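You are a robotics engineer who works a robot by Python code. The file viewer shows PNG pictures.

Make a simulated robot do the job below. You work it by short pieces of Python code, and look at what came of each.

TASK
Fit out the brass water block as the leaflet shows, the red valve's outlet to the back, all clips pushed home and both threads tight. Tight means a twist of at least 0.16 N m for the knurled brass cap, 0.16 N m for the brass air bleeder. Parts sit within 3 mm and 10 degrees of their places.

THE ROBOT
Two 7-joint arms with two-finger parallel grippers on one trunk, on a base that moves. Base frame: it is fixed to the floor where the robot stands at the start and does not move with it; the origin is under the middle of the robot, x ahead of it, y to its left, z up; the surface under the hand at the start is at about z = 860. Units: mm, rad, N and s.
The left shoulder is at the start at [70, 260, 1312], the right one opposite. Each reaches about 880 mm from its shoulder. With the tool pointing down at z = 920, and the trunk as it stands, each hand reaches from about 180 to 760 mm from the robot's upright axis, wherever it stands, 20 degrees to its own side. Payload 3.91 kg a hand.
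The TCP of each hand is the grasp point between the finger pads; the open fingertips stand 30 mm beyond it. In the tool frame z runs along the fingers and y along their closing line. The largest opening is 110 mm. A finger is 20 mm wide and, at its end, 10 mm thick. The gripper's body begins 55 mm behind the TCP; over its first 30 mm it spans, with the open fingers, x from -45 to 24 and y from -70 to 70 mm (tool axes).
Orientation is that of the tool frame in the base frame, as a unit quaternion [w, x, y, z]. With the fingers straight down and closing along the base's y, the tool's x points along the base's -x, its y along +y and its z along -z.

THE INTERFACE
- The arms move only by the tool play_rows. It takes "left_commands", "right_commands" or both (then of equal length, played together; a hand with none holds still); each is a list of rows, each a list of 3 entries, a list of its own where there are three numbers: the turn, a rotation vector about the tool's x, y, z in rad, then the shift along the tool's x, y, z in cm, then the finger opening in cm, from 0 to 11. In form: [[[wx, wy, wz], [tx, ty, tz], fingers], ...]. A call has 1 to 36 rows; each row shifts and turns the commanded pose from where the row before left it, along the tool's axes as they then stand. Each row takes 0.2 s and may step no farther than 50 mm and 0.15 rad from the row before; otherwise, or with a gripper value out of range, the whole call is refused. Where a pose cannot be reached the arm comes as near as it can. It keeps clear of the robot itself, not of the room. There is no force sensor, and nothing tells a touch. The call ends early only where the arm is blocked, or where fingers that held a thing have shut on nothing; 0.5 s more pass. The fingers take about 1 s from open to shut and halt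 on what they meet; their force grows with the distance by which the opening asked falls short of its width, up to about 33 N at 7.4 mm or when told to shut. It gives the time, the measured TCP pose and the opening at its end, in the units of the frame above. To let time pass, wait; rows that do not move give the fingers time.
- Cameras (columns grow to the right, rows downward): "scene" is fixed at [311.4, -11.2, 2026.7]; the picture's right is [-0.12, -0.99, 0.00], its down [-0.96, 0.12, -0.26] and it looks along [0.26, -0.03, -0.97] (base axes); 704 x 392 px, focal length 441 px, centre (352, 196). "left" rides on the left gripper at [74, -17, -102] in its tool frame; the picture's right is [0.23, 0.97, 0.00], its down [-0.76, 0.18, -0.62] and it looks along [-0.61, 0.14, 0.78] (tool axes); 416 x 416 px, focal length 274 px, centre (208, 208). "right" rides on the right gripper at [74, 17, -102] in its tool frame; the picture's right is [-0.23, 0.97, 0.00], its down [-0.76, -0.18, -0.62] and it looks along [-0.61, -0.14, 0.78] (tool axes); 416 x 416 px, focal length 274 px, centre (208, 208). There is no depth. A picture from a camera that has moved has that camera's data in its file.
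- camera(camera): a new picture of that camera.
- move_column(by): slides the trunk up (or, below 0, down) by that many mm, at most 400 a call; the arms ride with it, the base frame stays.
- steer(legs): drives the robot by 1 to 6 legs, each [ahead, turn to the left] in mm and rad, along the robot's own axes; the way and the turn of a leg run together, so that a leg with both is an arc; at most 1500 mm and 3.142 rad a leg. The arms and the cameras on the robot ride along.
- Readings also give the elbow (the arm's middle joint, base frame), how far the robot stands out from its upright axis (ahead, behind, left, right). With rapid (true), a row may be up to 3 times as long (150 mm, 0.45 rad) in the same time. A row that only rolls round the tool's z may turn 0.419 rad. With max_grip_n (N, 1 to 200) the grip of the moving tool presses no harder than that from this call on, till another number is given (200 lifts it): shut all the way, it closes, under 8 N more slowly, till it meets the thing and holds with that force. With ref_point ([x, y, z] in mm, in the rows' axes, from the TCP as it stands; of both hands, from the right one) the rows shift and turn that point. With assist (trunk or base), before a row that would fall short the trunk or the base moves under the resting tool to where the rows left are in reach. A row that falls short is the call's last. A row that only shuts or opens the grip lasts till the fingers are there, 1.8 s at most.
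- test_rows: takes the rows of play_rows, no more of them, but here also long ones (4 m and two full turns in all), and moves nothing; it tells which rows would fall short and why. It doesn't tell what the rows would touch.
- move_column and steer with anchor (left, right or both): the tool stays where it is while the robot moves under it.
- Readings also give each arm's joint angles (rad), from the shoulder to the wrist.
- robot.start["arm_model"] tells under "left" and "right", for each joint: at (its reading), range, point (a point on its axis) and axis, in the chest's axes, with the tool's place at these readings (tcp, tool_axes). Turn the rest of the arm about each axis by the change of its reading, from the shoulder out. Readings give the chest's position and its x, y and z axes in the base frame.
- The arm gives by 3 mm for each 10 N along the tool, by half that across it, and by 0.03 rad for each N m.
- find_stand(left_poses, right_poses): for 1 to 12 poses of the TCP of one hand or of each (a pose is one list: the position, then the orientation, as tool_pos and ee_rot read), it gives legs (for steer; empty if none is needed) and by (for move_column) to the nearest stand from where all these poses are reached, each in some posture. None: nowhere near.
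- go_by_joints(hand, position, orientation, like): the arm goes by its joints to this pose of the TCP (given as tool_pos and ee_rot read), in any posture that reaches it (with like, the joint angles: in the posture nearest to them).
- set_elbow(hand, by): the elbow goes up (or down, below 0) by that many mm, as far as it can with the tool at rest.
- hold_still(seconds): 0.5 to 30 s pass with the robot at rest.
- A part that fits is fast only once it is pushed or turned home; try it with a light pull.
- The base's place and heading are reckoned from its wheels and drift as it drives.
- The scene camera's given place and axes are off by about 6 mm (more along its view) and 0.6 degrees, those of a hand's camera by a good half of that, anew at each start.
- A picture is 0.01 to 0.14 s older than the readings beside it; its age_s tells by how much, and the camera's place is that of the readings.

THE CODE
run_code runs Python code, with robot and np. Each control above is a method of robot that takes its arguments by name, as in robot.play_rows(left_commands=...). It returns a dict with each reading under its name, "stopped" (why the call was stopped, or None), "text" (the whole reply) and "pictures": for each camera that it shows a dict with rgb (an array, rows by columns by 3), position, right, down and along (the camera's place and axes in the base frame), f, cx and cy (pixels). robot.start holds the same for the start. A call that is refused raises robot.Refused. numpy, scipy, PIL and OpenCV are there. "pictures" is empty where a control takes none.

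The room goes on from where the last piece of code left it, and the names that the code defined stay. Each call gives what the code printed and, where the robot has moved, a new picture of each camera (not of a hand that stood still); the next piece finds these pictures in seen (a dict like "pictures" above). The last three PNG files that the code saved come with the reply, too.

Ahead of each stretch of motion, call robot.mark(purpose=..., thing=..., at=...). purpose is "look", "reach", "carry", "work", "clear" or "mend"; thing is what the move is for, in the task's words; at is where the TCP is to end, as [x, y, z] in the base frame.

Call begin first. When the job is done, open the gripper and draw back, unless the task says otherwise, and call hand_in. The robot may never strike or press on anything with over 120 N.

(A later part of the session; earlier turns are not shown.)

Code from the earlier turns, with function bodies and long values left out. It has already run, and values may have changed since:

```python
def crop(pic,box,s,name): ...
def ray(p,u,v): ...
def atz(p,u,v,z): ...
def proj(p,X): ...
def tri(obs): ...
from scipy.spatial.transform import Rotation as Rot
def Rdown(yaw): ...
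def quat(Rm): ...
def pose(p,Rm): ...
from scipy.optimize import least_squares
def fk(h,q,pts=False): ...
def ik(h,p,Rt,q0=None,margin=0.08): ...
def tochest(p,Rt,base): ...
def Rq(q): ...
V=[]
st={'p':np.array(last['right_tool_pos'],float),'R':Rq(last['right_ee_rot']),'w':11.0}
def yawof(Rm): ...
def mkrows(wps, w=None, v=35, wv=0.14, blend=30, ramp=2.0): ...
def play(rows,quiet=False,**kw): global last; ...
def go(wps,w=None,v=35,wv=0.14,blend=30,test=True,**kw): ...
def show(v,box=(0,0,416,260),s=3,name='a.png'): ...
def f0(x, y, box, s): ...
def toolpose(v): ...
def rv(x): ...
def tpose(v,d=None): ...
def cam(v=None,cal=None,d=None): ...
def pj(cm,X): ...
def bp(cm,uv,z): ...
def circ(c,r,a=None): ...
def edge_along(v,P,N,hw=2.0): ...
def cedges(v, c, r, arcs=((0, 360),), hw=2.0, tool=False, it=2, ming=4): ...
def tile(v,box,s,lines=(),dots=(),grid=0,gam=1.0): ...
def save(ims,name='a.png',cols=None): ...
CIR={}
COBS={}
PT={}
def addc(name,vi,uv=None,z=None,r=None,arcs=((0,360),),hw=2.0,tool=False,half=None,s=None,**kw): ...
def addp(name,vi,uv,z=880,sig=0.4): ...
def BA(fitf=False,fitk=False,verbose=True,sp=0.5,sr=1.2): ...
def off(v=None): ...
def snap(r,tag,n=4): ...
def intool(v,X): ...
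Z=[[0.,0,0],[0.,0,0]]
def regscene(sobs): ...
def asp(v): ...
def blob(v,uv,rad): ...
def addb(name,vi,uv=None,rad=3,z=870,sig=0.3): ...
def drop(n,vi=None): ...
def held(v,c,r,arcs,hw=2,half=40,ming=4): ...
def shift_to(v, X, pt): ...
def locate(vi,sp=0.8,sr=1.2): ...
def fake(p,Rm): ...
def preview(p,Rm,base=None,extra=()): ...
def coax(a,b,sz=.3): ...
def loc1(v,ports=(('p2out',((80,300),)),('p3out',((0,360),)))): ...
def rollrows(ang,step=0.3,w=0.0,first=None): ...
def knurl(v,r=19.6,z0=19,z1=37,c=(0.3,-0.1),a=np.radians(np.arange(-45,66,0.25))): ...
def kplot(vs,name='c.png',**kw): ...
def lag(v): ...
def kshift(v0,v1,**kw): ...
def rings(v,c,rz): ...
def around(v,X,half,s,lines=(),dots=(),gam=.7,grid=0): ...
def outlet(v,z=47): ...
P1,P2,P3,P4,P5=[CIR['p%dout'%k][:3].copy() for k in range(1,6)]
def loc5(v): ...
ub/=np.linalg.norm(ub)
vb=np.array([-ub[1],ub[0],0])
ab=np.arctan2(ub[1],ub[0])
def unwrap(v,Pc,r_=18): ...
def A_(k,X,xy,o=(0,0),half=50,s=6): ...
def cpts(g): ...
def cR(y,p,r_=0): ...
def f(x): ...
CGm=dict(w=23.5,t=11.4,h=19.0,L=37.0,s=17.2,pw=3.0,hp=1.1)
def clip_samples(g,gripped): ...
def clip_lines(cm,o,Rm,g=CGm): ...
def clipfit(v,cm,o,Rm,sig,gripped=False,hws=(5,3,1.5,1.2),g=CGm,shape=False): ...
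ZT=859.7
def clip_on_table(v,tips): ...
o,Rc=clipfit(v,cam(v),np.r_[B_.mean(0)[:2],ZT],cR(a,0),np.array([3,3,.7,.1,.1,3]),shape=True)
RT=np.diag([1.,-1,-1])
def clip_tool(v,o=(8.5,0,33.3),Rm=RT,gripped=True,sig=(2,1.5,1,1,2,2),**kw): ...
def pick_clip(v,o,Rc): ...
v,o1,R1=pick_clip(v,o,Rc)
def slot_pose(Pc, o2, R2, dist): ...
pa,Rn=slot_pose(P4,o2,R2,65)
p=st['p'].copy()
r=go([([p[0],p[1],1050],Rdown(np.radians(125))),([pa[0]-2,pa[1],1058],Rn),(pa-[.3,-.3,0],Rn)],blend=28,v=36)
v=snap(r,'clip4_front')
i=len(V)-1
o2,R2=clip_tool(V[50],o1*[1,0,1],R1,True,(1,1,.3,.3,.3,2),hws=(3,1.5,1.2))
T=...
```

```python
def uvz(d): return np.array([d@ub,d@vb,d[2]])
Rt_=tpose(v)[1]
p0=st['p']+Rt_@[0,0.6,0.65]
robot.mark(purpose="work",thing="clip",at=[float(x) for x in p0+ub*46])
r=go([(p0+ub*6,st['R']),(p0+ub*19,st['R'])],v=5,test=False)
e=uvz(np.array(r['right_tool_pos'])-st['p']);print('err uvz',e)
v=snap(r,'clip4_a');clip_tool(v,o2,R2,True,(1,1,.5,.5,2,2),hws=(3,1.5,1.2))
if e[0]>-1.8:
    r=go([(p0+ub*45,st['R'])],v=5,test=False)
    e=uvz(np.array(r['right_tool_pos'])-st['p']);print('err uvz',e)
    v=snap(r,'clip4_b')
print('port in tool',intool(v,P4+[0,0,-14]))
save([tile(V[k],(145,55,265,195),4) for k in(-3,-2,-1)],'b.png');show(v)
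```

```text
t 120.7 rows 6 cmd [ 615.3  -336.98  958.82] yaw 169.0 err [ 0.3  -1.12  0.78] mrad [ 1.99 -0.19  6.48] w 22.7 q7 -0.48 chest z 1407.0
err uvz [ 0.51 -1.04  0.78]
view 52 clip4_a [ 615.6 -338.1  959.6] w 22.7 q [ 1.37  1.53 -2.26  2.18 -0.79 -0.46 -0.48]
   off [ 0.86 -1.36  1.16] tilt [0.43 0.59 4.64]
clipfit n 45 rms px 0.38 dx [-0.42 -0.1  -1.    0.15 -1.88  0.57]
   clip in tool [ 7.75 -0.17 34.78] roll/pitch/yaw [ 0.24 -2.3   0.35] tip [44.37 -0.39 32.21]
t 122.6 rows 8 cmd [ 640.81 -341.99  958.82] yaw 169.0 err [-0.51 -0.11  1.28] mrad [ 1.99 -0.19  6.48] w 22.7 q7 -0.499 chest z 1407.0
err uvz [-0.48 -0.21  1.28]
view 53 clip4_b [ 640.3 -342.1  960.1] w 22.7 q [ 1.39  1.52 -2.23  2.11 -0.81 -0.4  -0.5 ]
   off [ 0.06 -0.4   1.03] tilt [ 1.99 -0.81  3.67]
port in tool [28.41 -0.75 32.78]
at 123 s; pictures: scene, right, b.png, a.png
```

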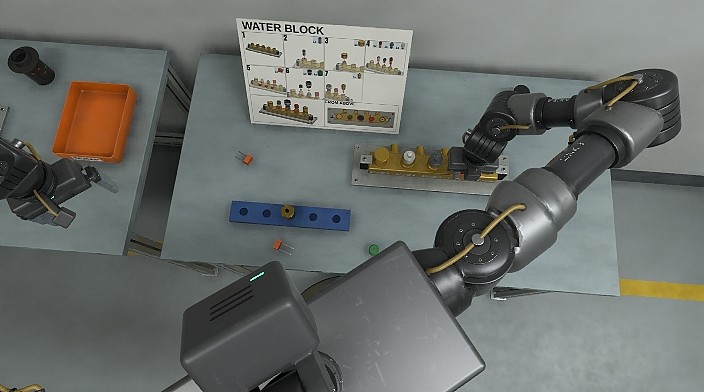

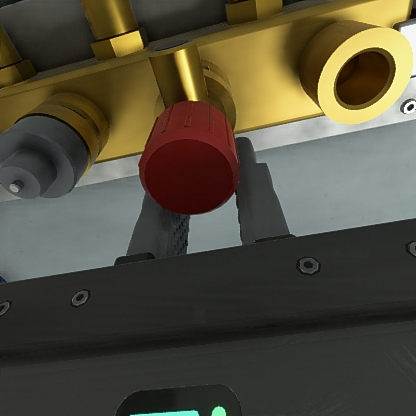

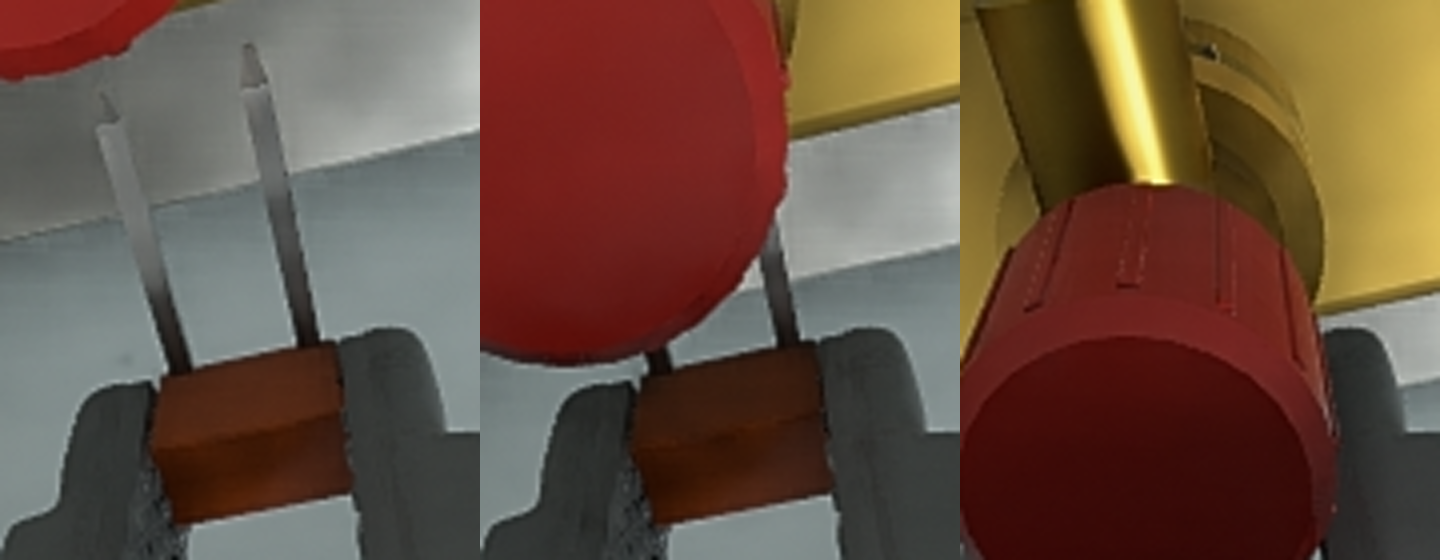

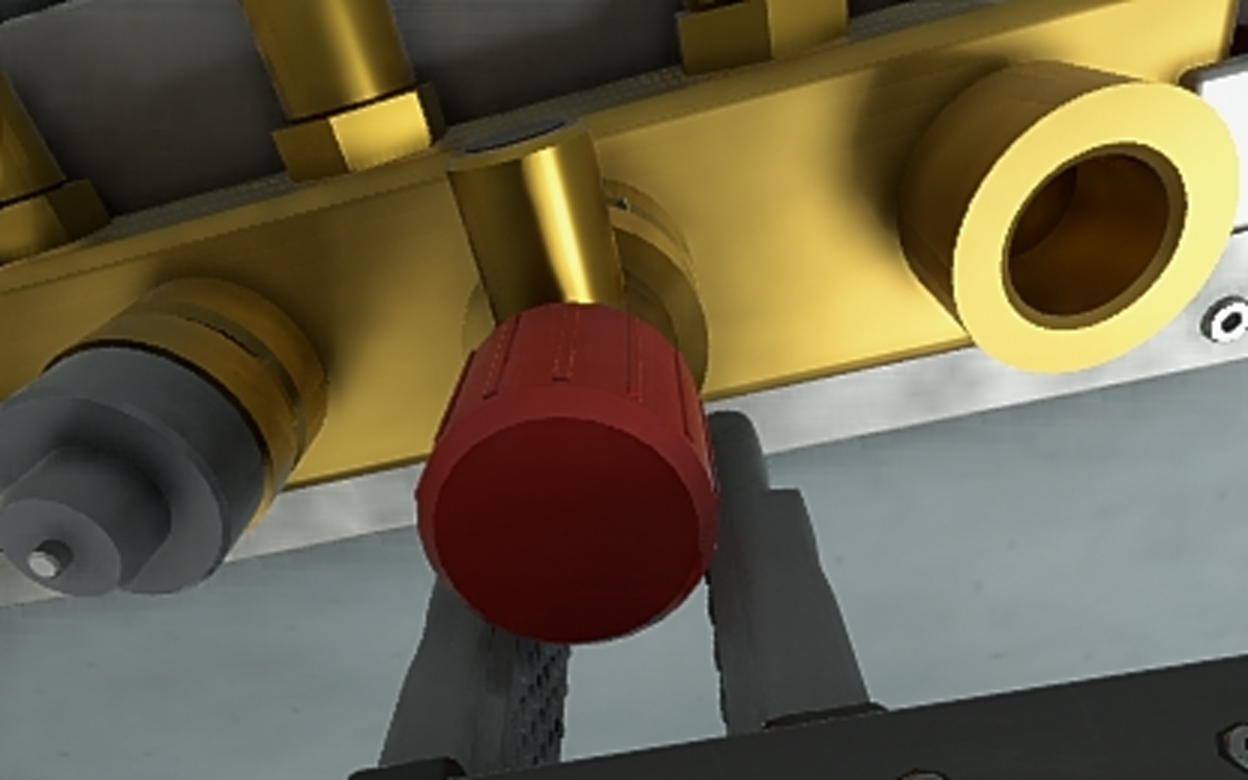

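```python
i=len(V)-1;addc('p5out',i,arcs=((20,300),));addb('sFR',i,rad=4);locate(i);print('port in tool',intool(v,P4+[0,0,-14]))
r=go([(p0+ub*50.5+[0,0,.5],st['R'])],v=4,test=False)
v=snap(r,'clip4_press');i=len(V)-1;addc('p5out',i,arcs=((20,300),));addb('sFR',i,rad=4);locate(i);print('port in tool',intool(v,P4+[0,0,-14]),'off uvz',uvz(off(v)))
save([tile(V[k],(170,45,260,175),6,gam=.8,dots=[pj(cam(),o2+R2@[36.7,-8.6,1.1])]) for k in(-2,-1)],'b.png')
```

```text
p5out 53 [ 654.91 -416.19  940.88] r 18.14 sd 0.05 n 52
sFR 53 [410.6  107.48] [0.74 0.46]
located 53 [ 641.09 -342.07  959.2 ] off [ 0.28 -0.08  0.38] d [ 0.22  0.32 -0.65 -0.37  0.1   0.34] cost 3.5
port in tool [28.26 -0.4  32.13]
t 123.7 rows 4 cmd [ 646.21 -343.05  959.32] yaw 169.0 err [-4.41  1.15  1.08] mrad [2.57 5.78 4.49] w 22.7 q7 -0.501 chest z 1407.2
view 54 clip4_press [ 641.8 -341.9  960.4] w 22.7 q [ 1.39  1.51 -2.22  2.09 -0.82 -0.38 -0.5 ]
   off [-3.71  0.41  1.22] tilt [3.12 7.64 3.38]
p5out 54 [ 654.85 -416.69  940.88] r 18.21 sd 0.07 n 52
sFR 54 [410.72 108.15] [1.89 0.33]
located 54 [ 642.55 -342.01  959.44] off [-3.66  1.04  0.12] d [ 0.05  0.63 -1.1   0.02 -0.08  0.18] cost 5.0
port in tool [27.1  -0.08 32.14] off uvz [-3.79  0.32  0.12]
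at 124 s; pictures: scene, b.png
```

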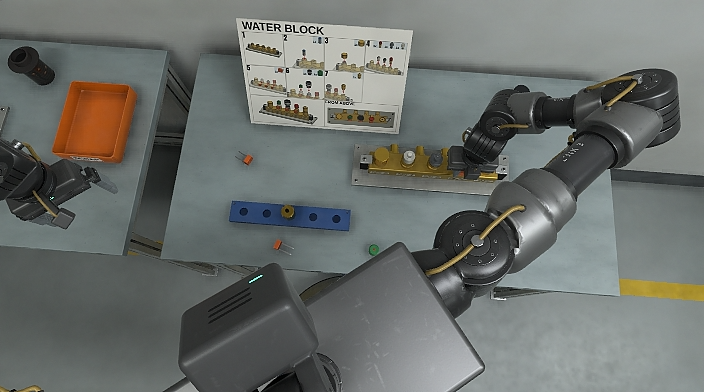

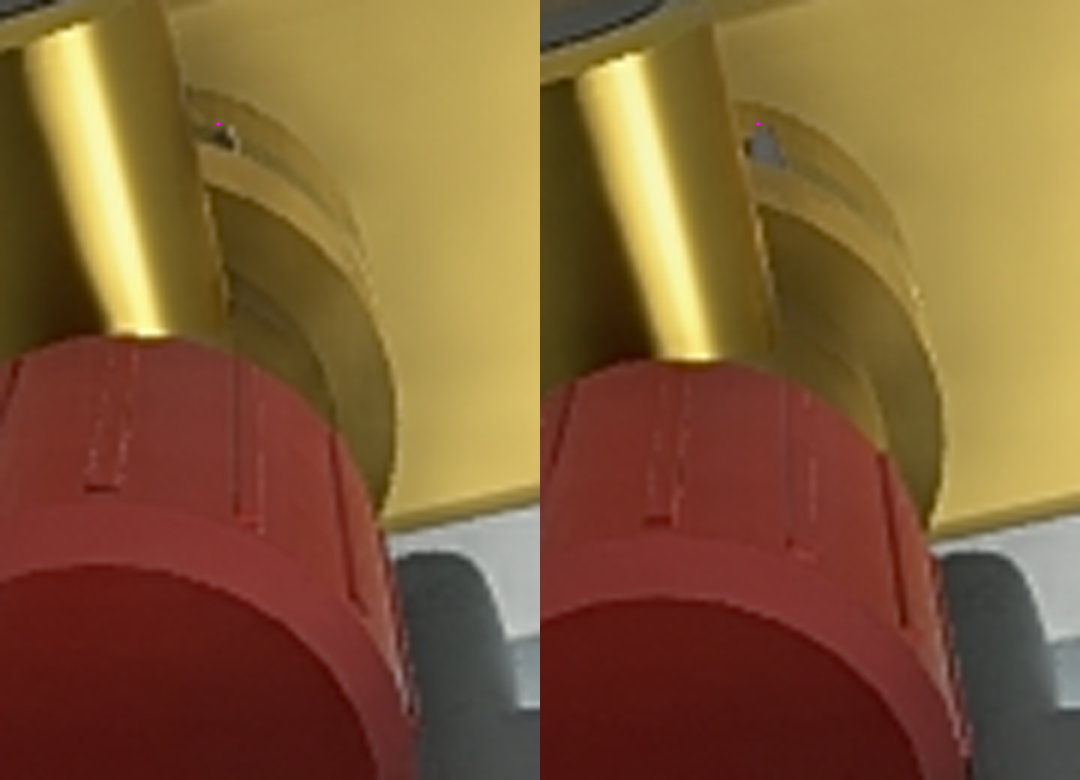

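```python
r=go([(st['p']+ub*(uvz(off(v))[0]-1.3),st['R'])],v=6,test=False)
v=snap(r,'clip4_pull');i=len(V)-1;addc('p5out',i,arcs=((20,300),));addb('sFR',i,rad=4);locate(i);print('port in tool',intool(v,P4+[0,0,-14]),'off uvz',uvz(off(v)))
save([tile(V[k],(170,45,260,175),5,gam=.8,dots=[pj(cam(),o2+R2@[36.7,-8.6,1.1])]) for k in(-2,-1)],'b.png')
# the far-left clip, from the early rack picture
X=bp(cam(V[1]),np.array([[1155,427],[1139,466]])/3,ZT+1);B_=bp(cam(V[1]),np.array([[1080,426],[1082,466]])/3,ZT+1)
dd=X.mean(0)-B_.mean(0);a=np.arctan2(dd[1],dd[0]);oLB=np.r_[X.mean(0)[:2]-36.7*np.array([np.cos(a),np.sin(a)]),ZT];print(oLB,np.degrees(a),np.linalg.norm(X[0]-X[1]));RLB=cR(a,0)
save([around(V[k],oLB+RLB@[8,0,5],32,8,clip_lines(cam(V[k]),oLB,RLB)) for k in(0,1)],'a.png')
```

```text
t 124.4 rows 3 cmd [ 641.21 -342.07  959.32] yaw 169.0 err [0.39 0.27 1.08] mrad [2.38 3.79 2.31] w 22.7 q7 -0.496 chest z 1407.5
view 55 clip4_pull [ 641.6 -341.8  960.4] w 22.7 q [ 1.39  1.51 -2.22  2.1  -0.82 -0.39 -0.5 ]
   off [ 0.97 -0.34  1.24] tilt [2.89 2.32 2.09]
p5out 55 [ 654.7  -416.49  940.88] r 18.18 sd 0.07 n 53
sFR 55 [410.75 108.2 ] [1.32 0.46]
located 55 [ 642.51 -341.88  959.71] off [1.3  0.18 0.39] d [ 0.33  0.53 -0.85 -0.24  0.23  0.18] cost 5.0
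port in tool [27.    0.02 32.55] off uvz [1.24 0.43 0.39]
[770.95 223.47 859.7 ] 51.71971371121945 17.721294498713924
at 124 s; pictures: scene, b.png, a.png
```

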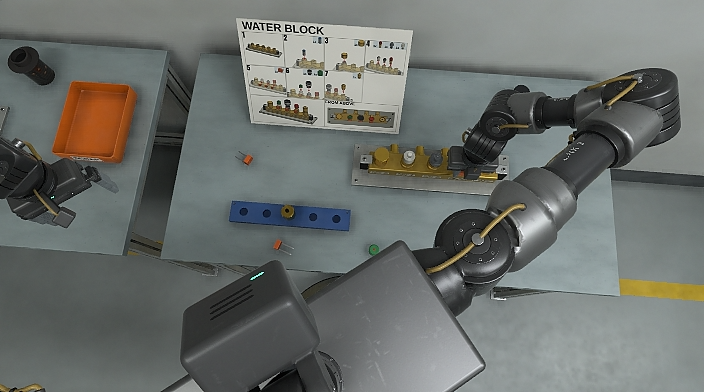

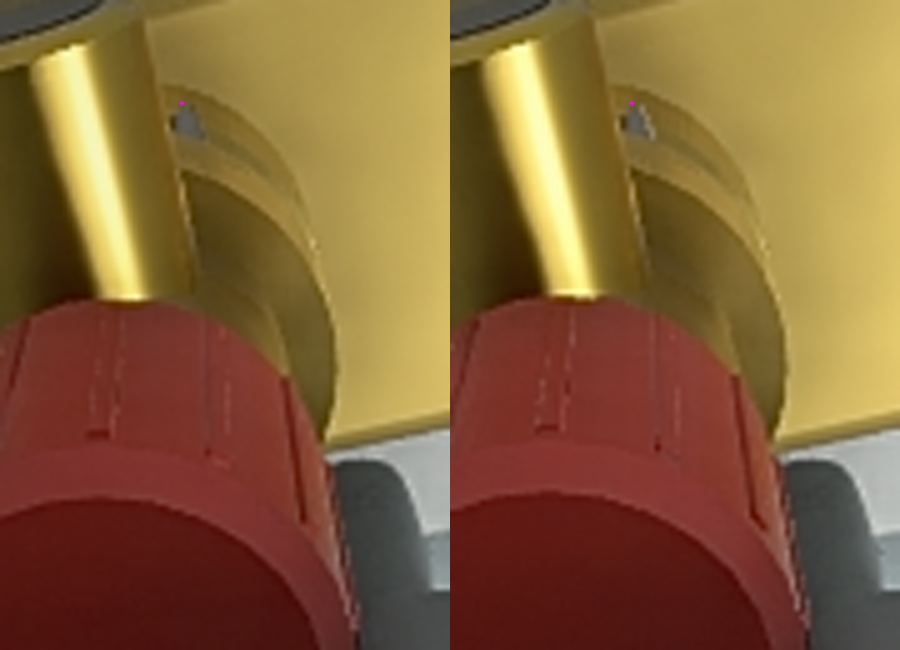

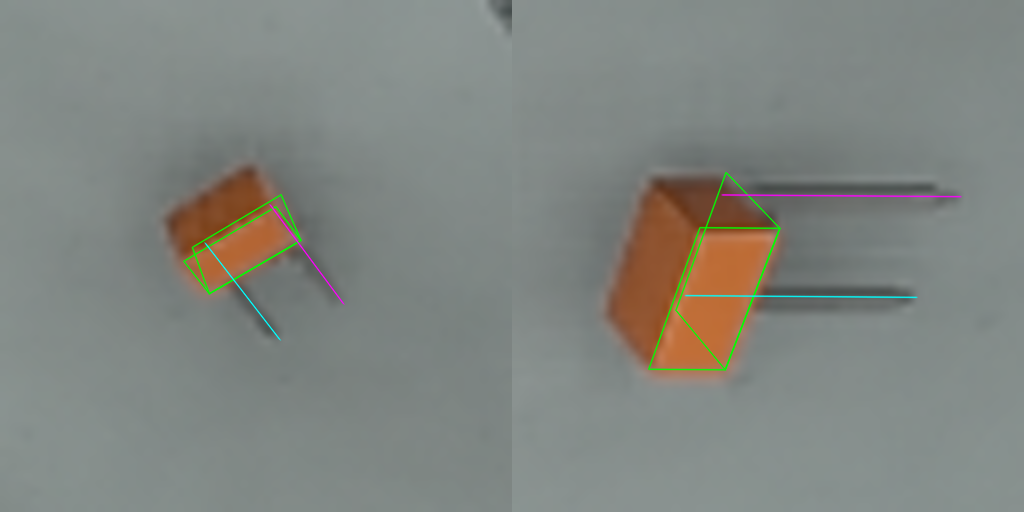

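```python
aLB=a;Rn=Rdown(aLB+np.pi);tp=oLB[:2]-8.5*RLB[:2,0]
wps=[(st['p']-ub*22+[0,0,25],st['R']),(st['p']-ub*32+vb*25+[0,0,80],st['R']),([tp[0]-15,tp[1]-40,1030],Rn),([tp[0],tp[1],935],Rn)]
rows=mkrows(wps+[([tp[0]+3,tp[1]+3,891],Rn)],4.4,42,0.14,25);print(len(rows),robot.test_rows(right_commands=rows)['text'])
base=(205,12,0.451,1408)
print(ik('right',*tochest([tp[0],tp[1],893],Rn,base),q0=v['q'],margin=0.03))
```

```text
20 every row is in reach
(array([ 1.26, -0.18, -2.24,  0.6 , -0.95,  0.29, -1.04]), np.float64(0.015042696337574917))
at 124 s; pictures: scene
```

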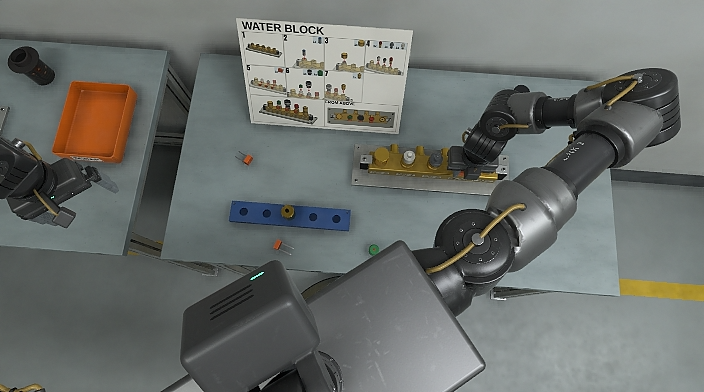

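```python
robot.mark(purpose="clear",thing="clip",at=[float(x) for x in wps[1][0]])
r=play([Z+[4.2]],quiet=True)
robot.mark(purpose="reach",thing="clip",at=[float(tp[0]),float(tp[1]),893.])
r=go(wps,v=42,blend=25)
v=snap(r,'clipLB_over');i=len(V)-1
o,Rc=clipfit(v,cam(v),oLB,RLB,np.array([3,3,.7,.1,.1,3]))
print(o,np.degrees(np.arctan2(Rc[1,0],Rc[0,0])),intool(v,o))
save(tile(v,(150,35,260,160),8,clip_lines(cam(v),o,Rc),grid=10),'a.png')
```

```text
t 129.5 rows 19 cmd [765.69 216.8  935.  ] yaw -128.3 err [-1.49  1.9   1.9 ] mrad [ 3.6   1.74 -0.43] w 41.7 q7 -0.998 chest z 1405.7
view 56 clipLB_over [764.2 218.7 936.9] w 41.7 q [ 1.36 -0.1  -2.11  0.82 -1.04  0.18 -1.  ]
   off [-0.78  1.51  1.87] tilt [3.82 1.92 0.3 ]
clipfit n 81 rms px 0.29 dx [ 0.53  0.15 -0.59 -0.03 -0.96  0.55]
[771.16 223.99 859.11] 52.266140659179406 [ 8.18  1.7  77.76]
at 130 s; pictures: scene, right, a.png
```

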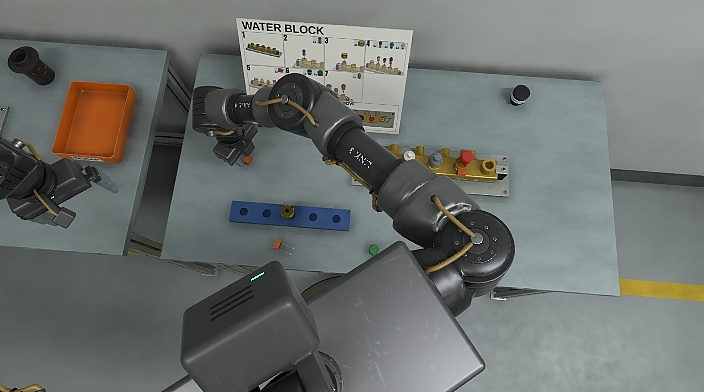

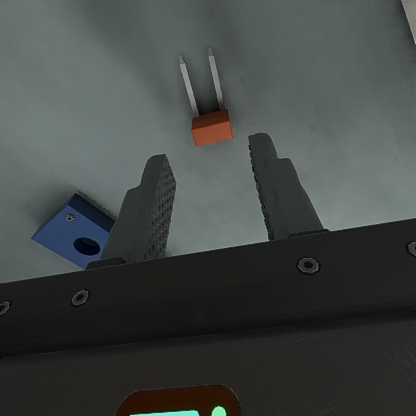

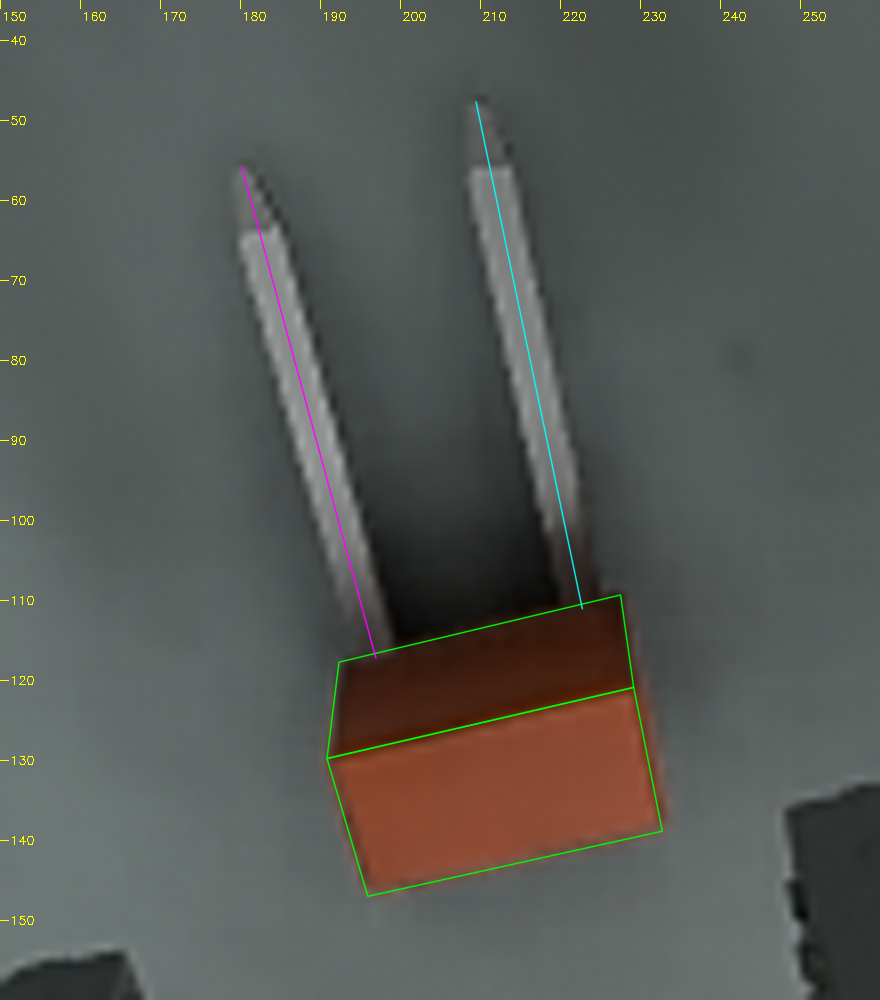

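```python
def rob(r_): return np.sign(r_)*np.sqrt(2*(np.sqrt(1+r_**2)-1))
def clipfit(v,cm,o,Rm,sig,gripped=False,hws=(5,3,1.5,1.2),g=CGm):
    o0=np.array(o,float);R0=Rm.copy();x=np.zeros(6);P_,D_=clip_samples(g,gripped)
    def mod(x):
        Rm=R0@rv(np.radians(x[3:6]));o=o0+R0@x[:3];return o+P_@Rm.T,D_@Rm.T,o,Rm
    for hw in hws:
        X,Dd,_,_=mod(x);U=pj(cm,X);Tn=pj(cm,X+Dd)-U;N=np.c_[Tn[:,1],-Tn[:,0]];N/=np.linalg.norm(N,axis=1)[:,None]
        E=[];idx=[]
        for k in range(len(U)):
            e,gk=edge_along(v,U[k:k+1],N[k:k+1],min(hw,2.2) if k>=len(U)-48 else hw)
            if len(e) and gk[0]>3:E.append(e[0]);idx.append(k)
        E=np.array(E)
        s=least_squares(lambda x:np.r_[0.5*rob(((pj(cm,mod(x)[0][idx])-E)*N[idx]).sum(1)/.3),x/sig],x);x=s.x
    _,_,o,Rm=mod(x);print('clipfit n',len(idx),'rms px %.2f'%(0.6*s.fun[:len(idx)].std()),'dx',x)
    return o,Rm
o,Rc=clipfit(v,cam(v),oLB,RLB,np.array([3,3,.7,.05,.05,3]))
def grab(v,o,Rc):
    v,o1,R1=pick_clip(v,o,Rc)
    T=[tile(v,(145,55,265,195),5,clip_lines(cam(),o1,R1))];o2=R2=None
    if abs(o1[1])<1.8 and 6.5<o1[0]<10.5:
        r=play([Z+[0.0]],max_grip_n=200)
        v=snap(r,'clip_grip');o2,R2=clip_tool(v,o1*[1,0,1],R1,True,(1,1,.3,.3,.5,2),hws=(3,1.5,1.2))
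        T.append(tile(v,(145,55,265,195),5,clip_lines(cam(),o2,R2)))
    save(T);return v,o2,R2
v,o2,R2=grab(v,o,Rc)
```

```text
clipfit n 81 rms px 0.30 dx [ 0.55  0.12 -0.15 -0.   -0.01  0.63]
t 131.7 rows 5 cmd [766.39 216.49 892.07] yaw -127.8 err [-1.19 -1.49  2.73] mrad [0.92 2.68 1.36] w 41.7 q7 -1.072 chest z 1405.7
view 57 clip_pre [765.2 215.  894.8] w 41.7 q [ 1.26 -0.17 -2.19  0.62 -0.98  0.25 -1.07]
   off [-0.9 -1.7  2.3] tilt [ 1.02  2.93 -0.14]
clipfit n 80 rms px 0.37 dx [-2.25 -0.14  0.21 -0.01 -0.09  0.2 ]
   clip in tool [ 8.54 -0.87 34.59] roll/pitch/yaw [-0.18 -0.15  0.32] tip [45.23 -1.08 33.39]
t 132.6 rows 1 cmd [766.39 216.49 892.07] yaw -127.8 err [-1.69 -1.09  2.53] mrad [ 0.92  2.68 -0.43] w 22.5 q7 -1.072 chest z 1405.7
view 58 clip_grip [764.7 215.4 894.6] w 22.5 q [ 1.26 -0.17 -2.19  0.62 -0.98  0.25 -1.07]
   off [-0.48 -0.98  2.42] tilt [-0.04  1.38 -1.64]
clipfit n 76 rms px 0.33 dx [-0.01  0.24  0.07  0.01 -1.    0.02]
   clip in tool [ 8.53 -0.24 34.52] roll/pitch/yaw [-0.17 -1.15  0.34] tip [45.2  -0.46 32.68]
at 133 s; pictures: scene, right, a.png
```

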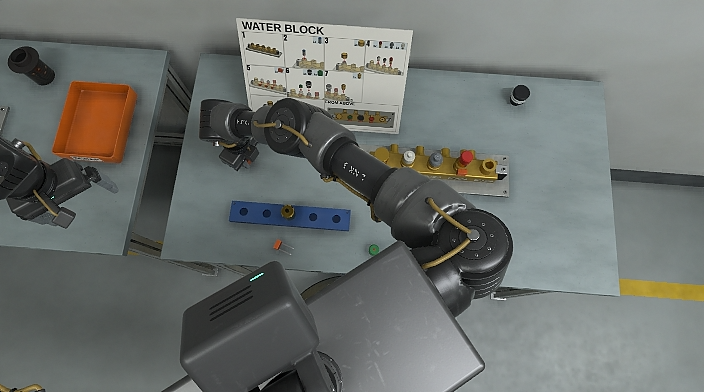

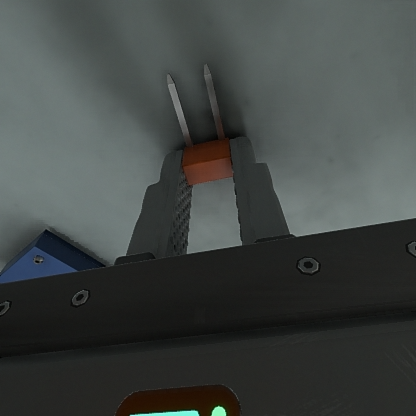

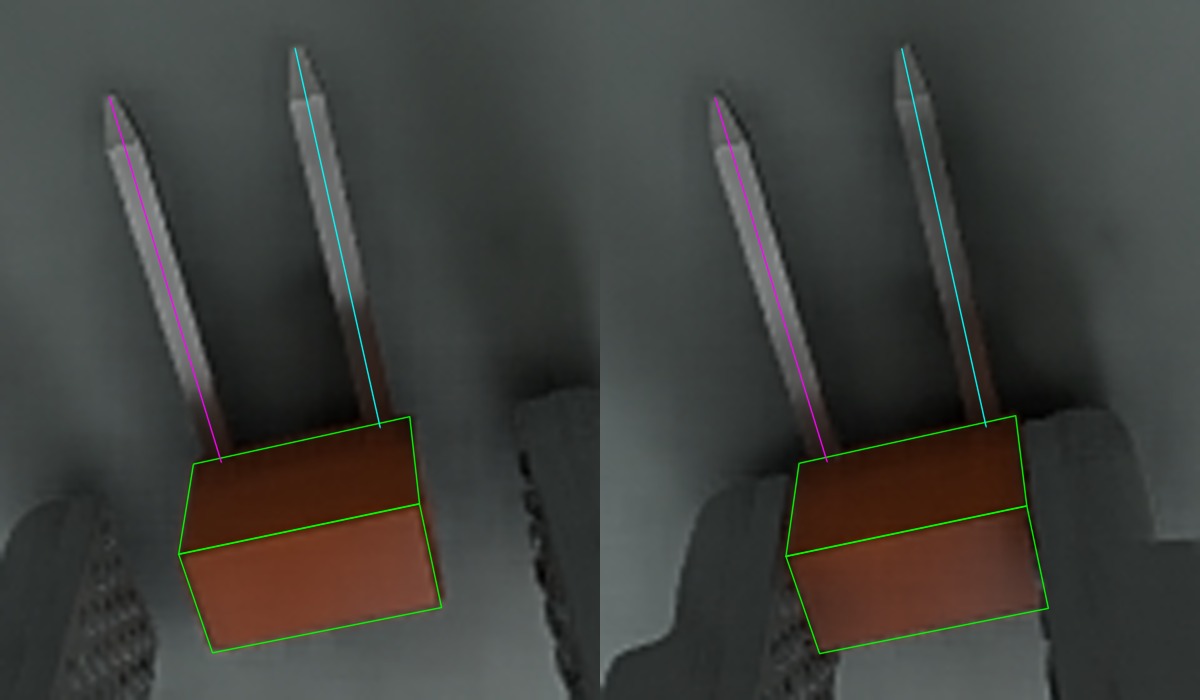

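```python
o2=np.array([8.7,-0.24,34.6]);R2=RT@rv(np.radians([0,-0.15,0.2]))
pa,Rn=slot_pose(P2,o2,R2,63);print(pa)
robot.mark(purpose="carry",thing="clip",at=[float(x) for x in slot_pose(P2,o2,R2,18.8)[0]])
p=st['p'].copy()
r=go([([p[0]-8,p[1]-20,1005],Rdown(np.radians(-140))),([pa[0]-3,pa[1],1035],Rn),(pa-[.7,.2,.4],Rn)],blend=28,v=40)
v=snap(r,'clip2_front');i=len(V)-1;show(v)
CIR['whitein']=np.r_[P2+[0,0,20.5],14.5]
save(tile(v,(0,0,416,200),3,clip_lines(cam(),o2,R2)+[pj(cam(v),circ(CIR[n][:3],CIR[n][3])) for n in('whitein','p2out','p3out','slot2')]),'b.png')
```

```text
[ 625.52 -195.82  960.83]
t 136.7 rows 18 cmd [ 624.82 -196.02  960.43] yaw 168.6 err [-0.62 -1.88 -0.03] mrad [0.   0.   6.98] w 22.5 q7 0.113 chest z 1407.5
view 59 clip2_front [ 624.2 -197.9  960.4] w 22.5 q [ 1.24  1.1  -2.02  2.26 -1.05 -0.57  0.11]
   off [-0.08 -2.4  -0.07] tilt [0.44 0.13 4.78]
at 137 s; pictures: scene, right, a.png, b.png
```

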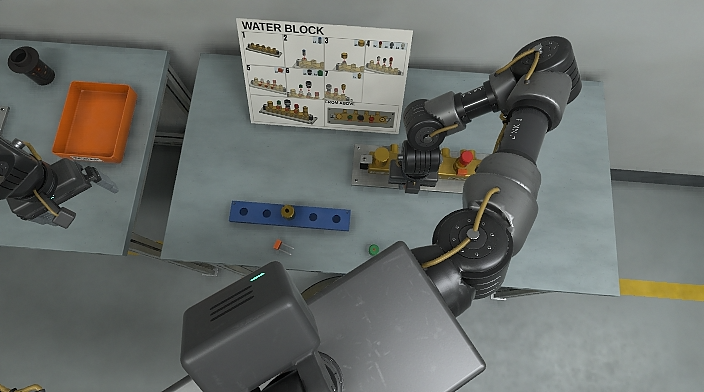

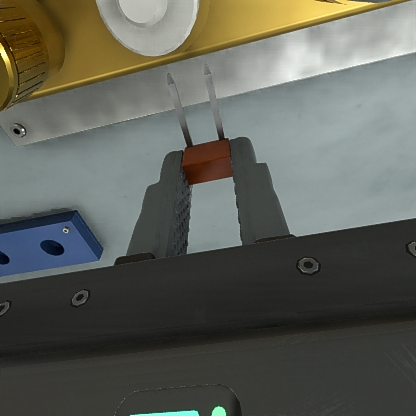

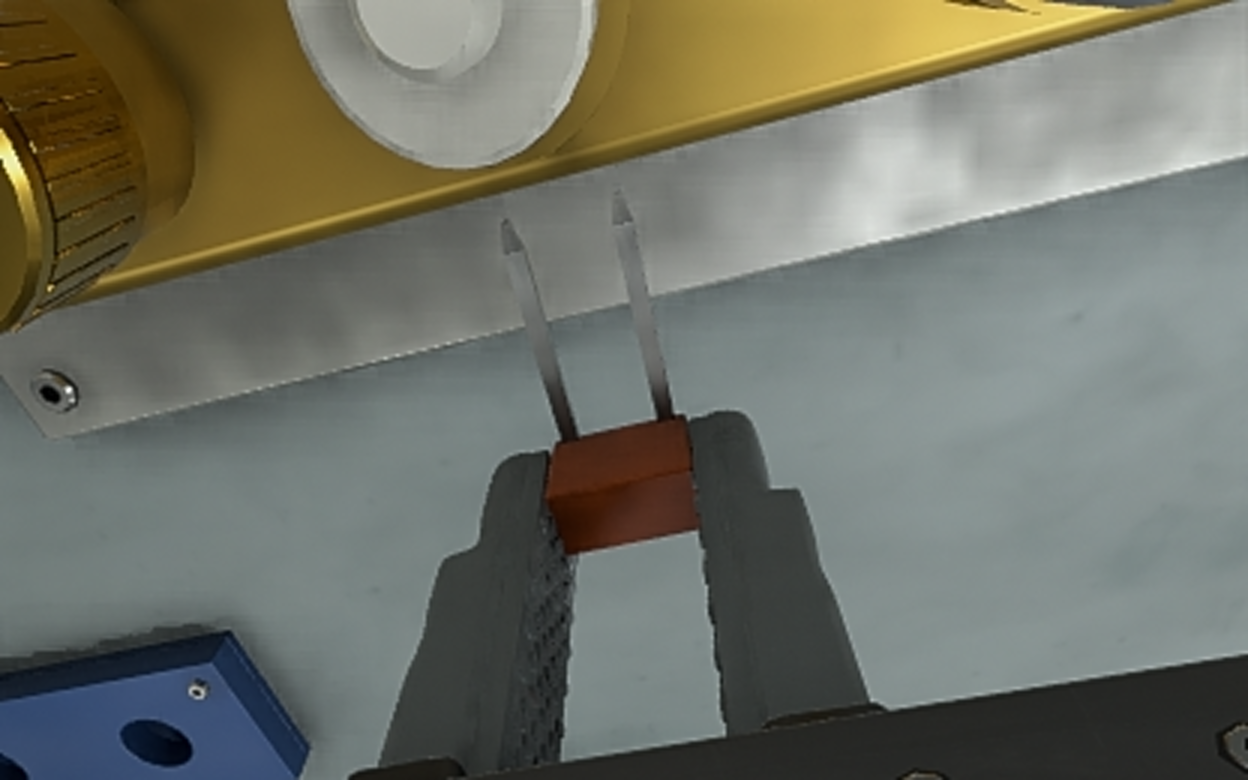

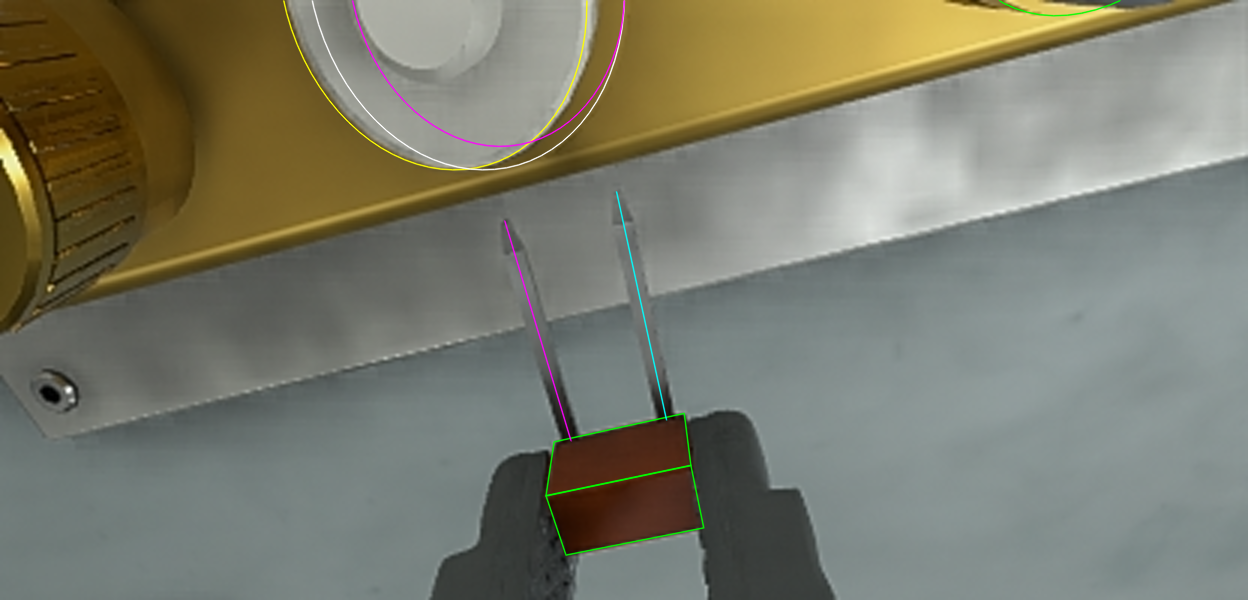

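```python
addb('sFL',i,rad=4.5);addb('sRK',i,rad=2.2);addc('whitein',i,arcs=((60,170),),hw=3);addc('p2out',i,arcs=((0,55),),hw=2.5,ming=1.5);locate(i)
def lineup(v,Pc):
    pt=intool(v,Pc+[0,0,-14]);tipw=tpose(v)[0]+tpose(v)[1]@(o2+R2@[30,0,CGm['hp']])
    d=uvz(Pc+[0,0,-14]-tipw);print('port in tool',pt,'to go uvz',d)
    return st['p']+0.9*(vb*d[1]+[0,0,d[2]]),d[0]+30-18.8
p0,trav=lineup(v,P2);print(trav)
robot.mark(purpose="work",thing="clip",at=[float(x) for x in p0+ub*trav])
r=go([(p0+ub*5,st['R']),(p0+ub*17,st['R'])],v=5,test=False)
e=uvz(np.array(r['right_tool_pos'])-st['p']);print('err uvz',e)
if e[0]>-2.0:
    r=go([(p0+ub*(trav-1),st['R'])],v=5,test=False)
    e=uvz(np.array(r['right_tool_pos'])-st['p']);print('err uvz',e)
    if e[0]>-2.5: r=go([(p0+ub*(trav+3.8),st['R'])],v=4,test=False)
v=snap(r,'clip2_press');i=len(V)-1
addc('whitein',i,arcs=((20,160),),hw=3);addc('p2out',i,arcs=((210,330),),hw=2,ming=1.5);locate(i)
print('port in tool',intool(v,P2+[0,0,-14]),'off uvz',uvz(off(v)))
save([tile(v,(145,55,265,195),7,dots=[pj(cam(),[o2+R2@[36.7,y,1.1] for y in(-8.6,8.6)])],gam=.8)],'b.png');show(v)
```

```text
sFL 59 [ 16.82 131.49] [ 0.89 -0.02]
sRK 59 [ 65.61 231.  ] [0.72 0.21]
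whitein 59 [ 695.97 -210.07  961.9 ] r 14.70 sd 0.04 n 23
p2out 59 [ 695.75 -210.19  941.4 ] r 17.97 sd 0.09 n 10
located 59 [ 624.84 -197.79  959.82] off [ 0.02 -1.77 -0.61] d [ 0.1   0.63 -0.54  1.22 -0.28 -0.58] cost 10.3
port in tool [71.99 -2.25 32.41] to go uvz [33.29  1.86  1.  ]
44.493944723510566
t 138.4 rows 6 cmd [ 641.83 -197.66  961.34] yaw 168.6 err [-2.23  0.56 -0.94] mrad [2.39 3.78 1.01] w 22.5 q7 0.077 chest z 1407.4
err uvz [-2.29  0.12 -0.94]
view 60 clip2_press [ 639.6 -197.1  960.4] w 22.5 q [ 1.25  1.11 -2.    2.22 -1.04 -0.52  0.08]
   off [-1.81  0.05 -0.59] tilt [ 1.79  4.7  -0.33]
whitein 60 [ 694.67 -209.71  961.9 ] r 13.89 sd 0.09 n 24
p2out 60 [ 695.28 -209.53  941.4 ] r 18.04 sd 0.03 n 4
located 60 [ 641.07 -197.51  962.57] off [-0.76  0.15  1.23] d [ 1.05  0.1   1.82  0.1  -0.2   0.04] cost 23.3
port in tool [56.29  0.91 34.9 ] off uvz [-0.77  0.    1.23]
at 138 s; pictures: scene, right, b.png, a.png
```

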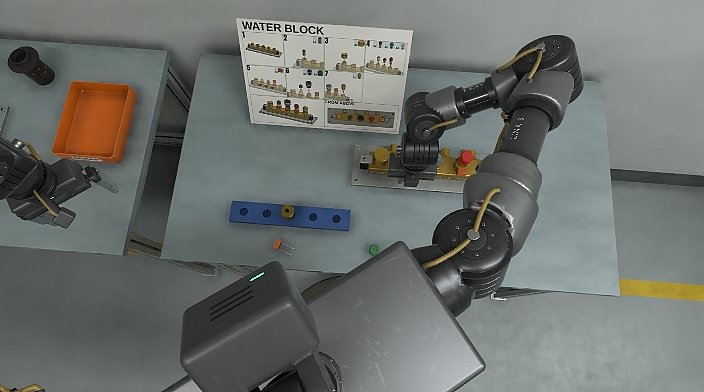

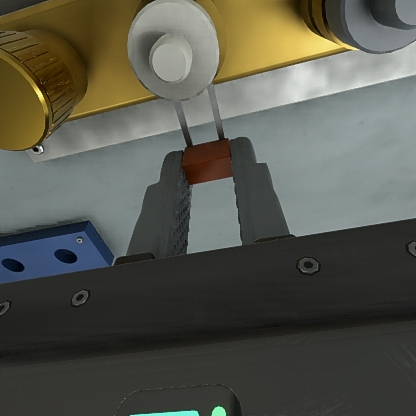

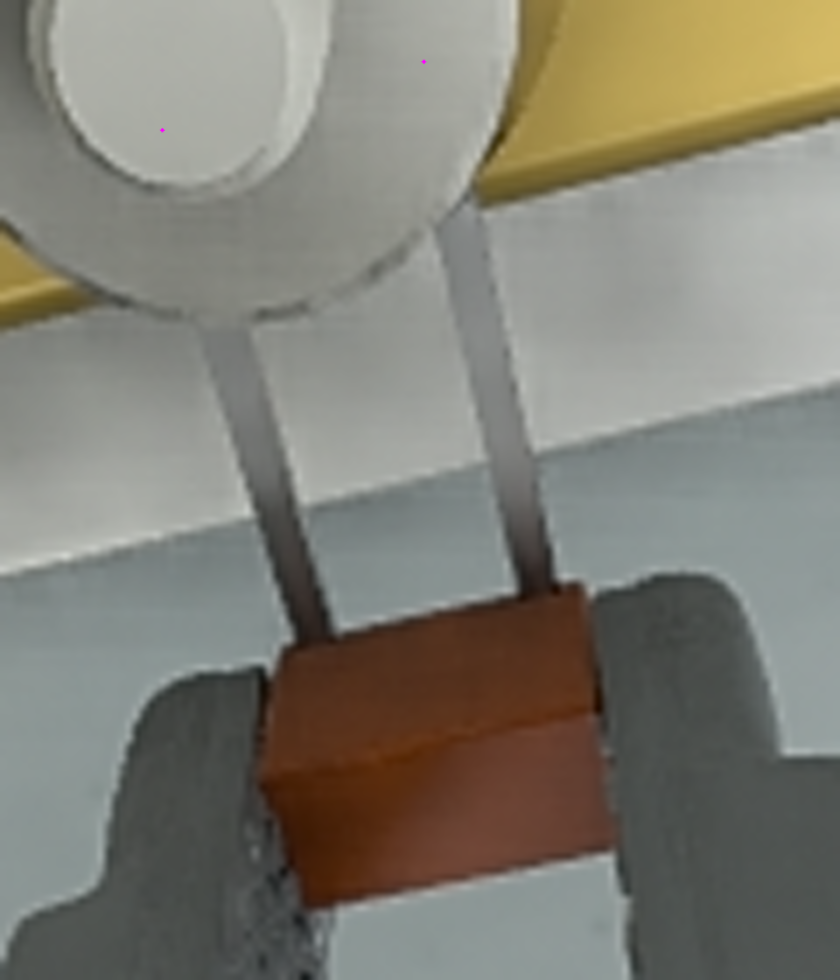

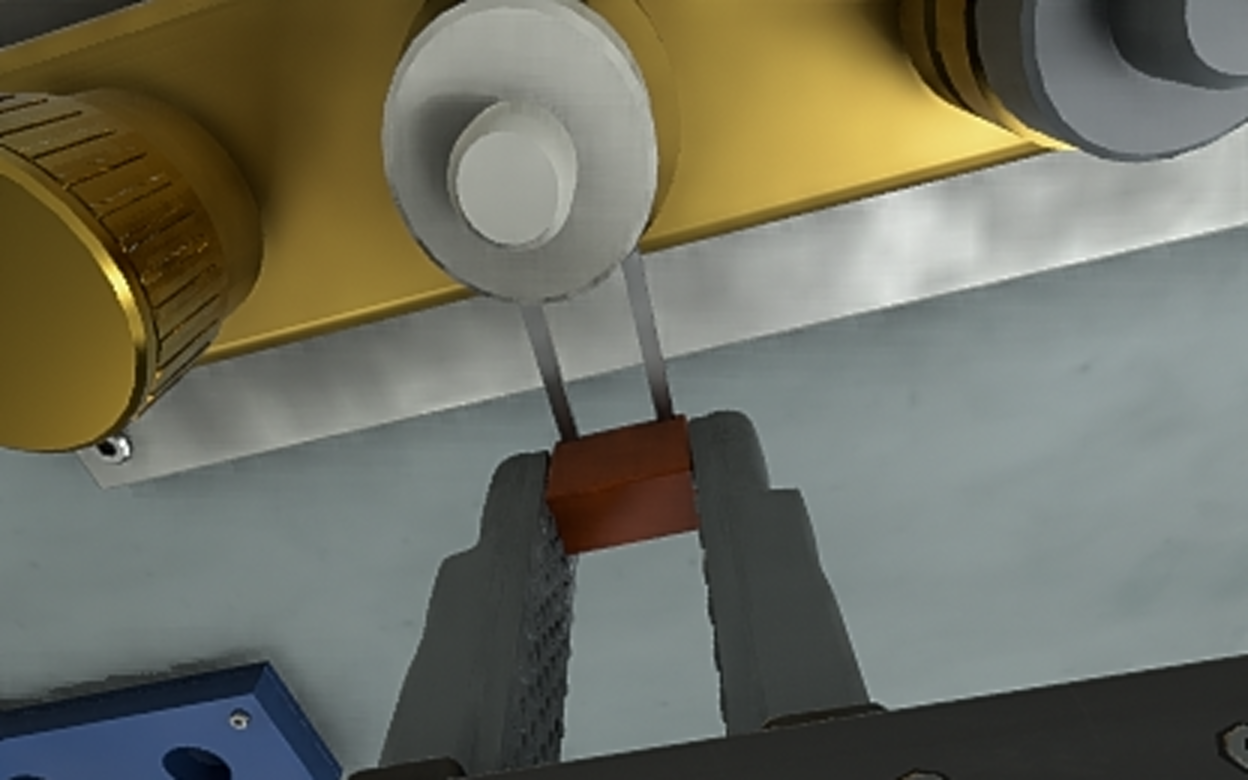

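```python
v['d']=np.zeros(6)
T=[addc('whitein',i,arcs=((135,245),),hw=3),addc('p2out',i,arcs=((-50,35),),hw=3,ming=1.5),addc('p3out',i,arcs=((140,200),),hw=2,ming=1.5)];addb('sRK',i,rad=2.2);addp('rackBR',i,(266/3,680/3),sig=.7)
drop('p3out',i);locate(i)
print('port in tool',intool(v,P2+[0,0,-14]),'off uvz',uvz(off(v)));lineup(v,P2)
print('clip change',np.abs(V[59]['rgb'][140:185,186:230]-V[60]['rgb'][140:185,186:230]).mean())
save(tile(v,(0,0,416,200),3,clip_lines(cam(),o2,R2)+[pj(cam(v),circ(CIR[n][:3],CIR[n][3])) for n in('whitein','p2out','p3out','slot3')],[pj(cam(v),PT['sFL'])]),'b.png');save(T,'c.png')
```

```text
whitein 60 [ 696.31 -209.06  961.9 ] r 13.48 sd 0.16 n 21
p2out 60 [ 695.09 -209.95  941.4 ] r 17.61 sd 0.07 n 15
p3out 60 [ 681.6  -278.32  941.27] r 18.06 sd 0.05 n 6
sRK 60 [ 79.26 240.65] [ 1.25 -0.27]
located 60 [ 640.5  -197.44  961.48] off [-1.33  0.21  0.15] d [ 0.48  0.17  0.74  1.33 -0.49 -1.03] cost 91.7
port in tool [56.86  0.84 33.81] off uvz [-1.35 -0.05  0.15]
port in tool [56.86  0.84 33.81] to go uvz [18.15 -1.31 -0.48]
clip change 4.285984848484849
at 138 s; pictures: b.png, c.png
```

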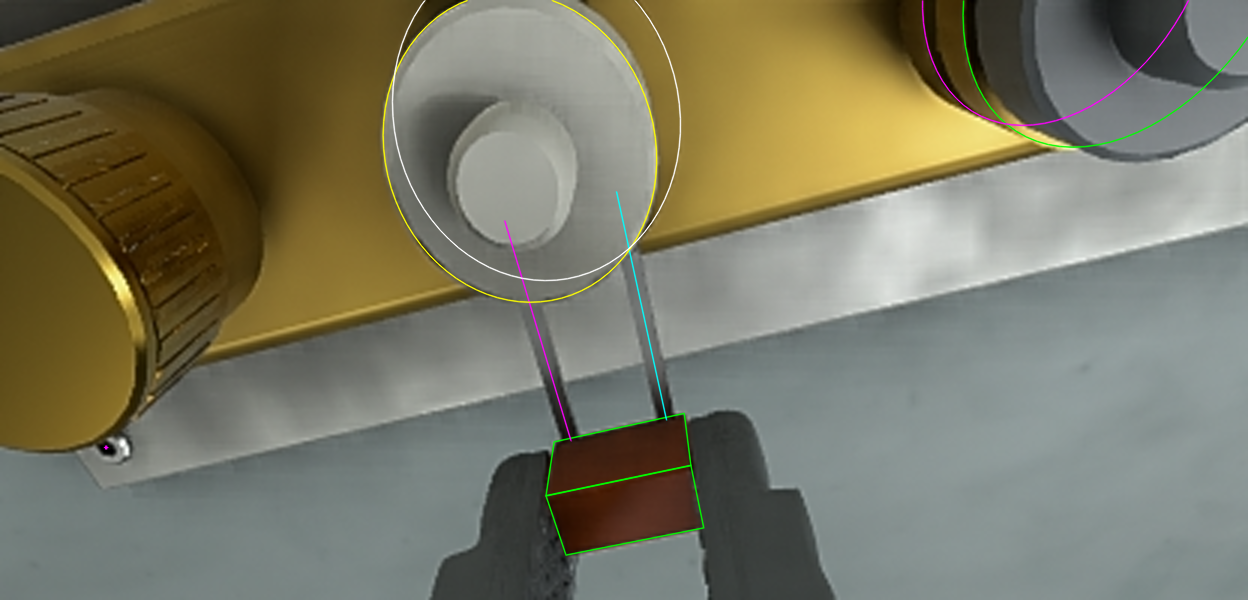

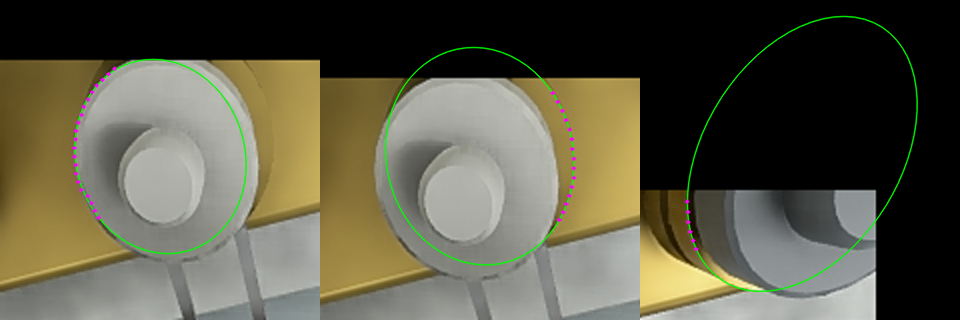

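```python
drop('rackBR',i);drop('whitein',i);locate(i);lineup(v,P2)
p0=p0-vb*1.0
r=go([(p0+ub*21,st['R']),(p0+ub*33,st['R'])],v=5,test=False)
e=uvz(np.array(r['right_tool_pos'])-st['p']);print('err uvz',e)
if e[0]>-3.0:
    r=go([(p0+ub*(trav+3.8),st['R'])],v=4,test=False)
v=snap(r,'clip2_press');i=len(V)-1
addc('p2out',i,arcs=((210,350),),hw=2.5,ming=1.5);addc('slot3',i,arcs=((180,260),),hw=2,ming=1.5);locate(i)
print('port in tool',intool(v,P2+[0,0,-14]),'off uvz',uvz(off(v)))
save([tile(v,(145,55,265,195),7,dots=[pj(cam(),[o2+R2@[36.7,y,1.1] for y in(-8.6,8.6)])],gam=.8)],'b.png');show(v)
```

```text
located 60 [ 640.82 -197.56  961.69] off [-1.    0.1   0.35] d [ 0.8   0.05  0.94  0.39 -0.02 -0.38] cost 6.7
port in tool [56.53  0.79 34.01] to go uvz [17.82 -1.25 -0.68]
t 139.8 rows 6 cmd [ 657.34 -201.72  961.34] yaw 168.6 err [-1.74 -1.48 -0.54] mrad [ 2.19  1.79 -0.98] w 22.5 q7 0.024 chest z 1406.9
err uvz [-1.42 -1.79 -0.54]
t 141.1 rows 6 cmd [ 672.34 -204.67  961.34] yaw 168.6 err [-3.74  1.17 -0.64] mrad [2.39 3.78 1.01] w 22.5 q7 -0.021 chest z 1408.3
view 61 clip2_press [ 668.6 -203.5  960.7] w 22.5 q [ 1.27  1.13 -1.97  2.13 -1.03 -0.45 -0.02]
   off [-3.38  0.14 -0.41] tilt [ 2.74  4.96 -0.81]
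p2out 61 [ 695.82 -209.54  941.4 ] r 18.14 sd 0.07 n 22
slot3 61 [ 682.33 -278.67  923.97] r 18.03 sd 0.06 n 12
located 61 [ 668.87 -204.33  960.3 ] off [-3.48  0.34 -1.03] d [-0.1   0.19 -0.63  0.23 -0.08  0.34] cost 4.8
port in tool [27.7  -0.24 32.76] off uvz [-3.48 -0.34 -1.03]
at 141 s; pictures: scene, right, b.png, a.png
```

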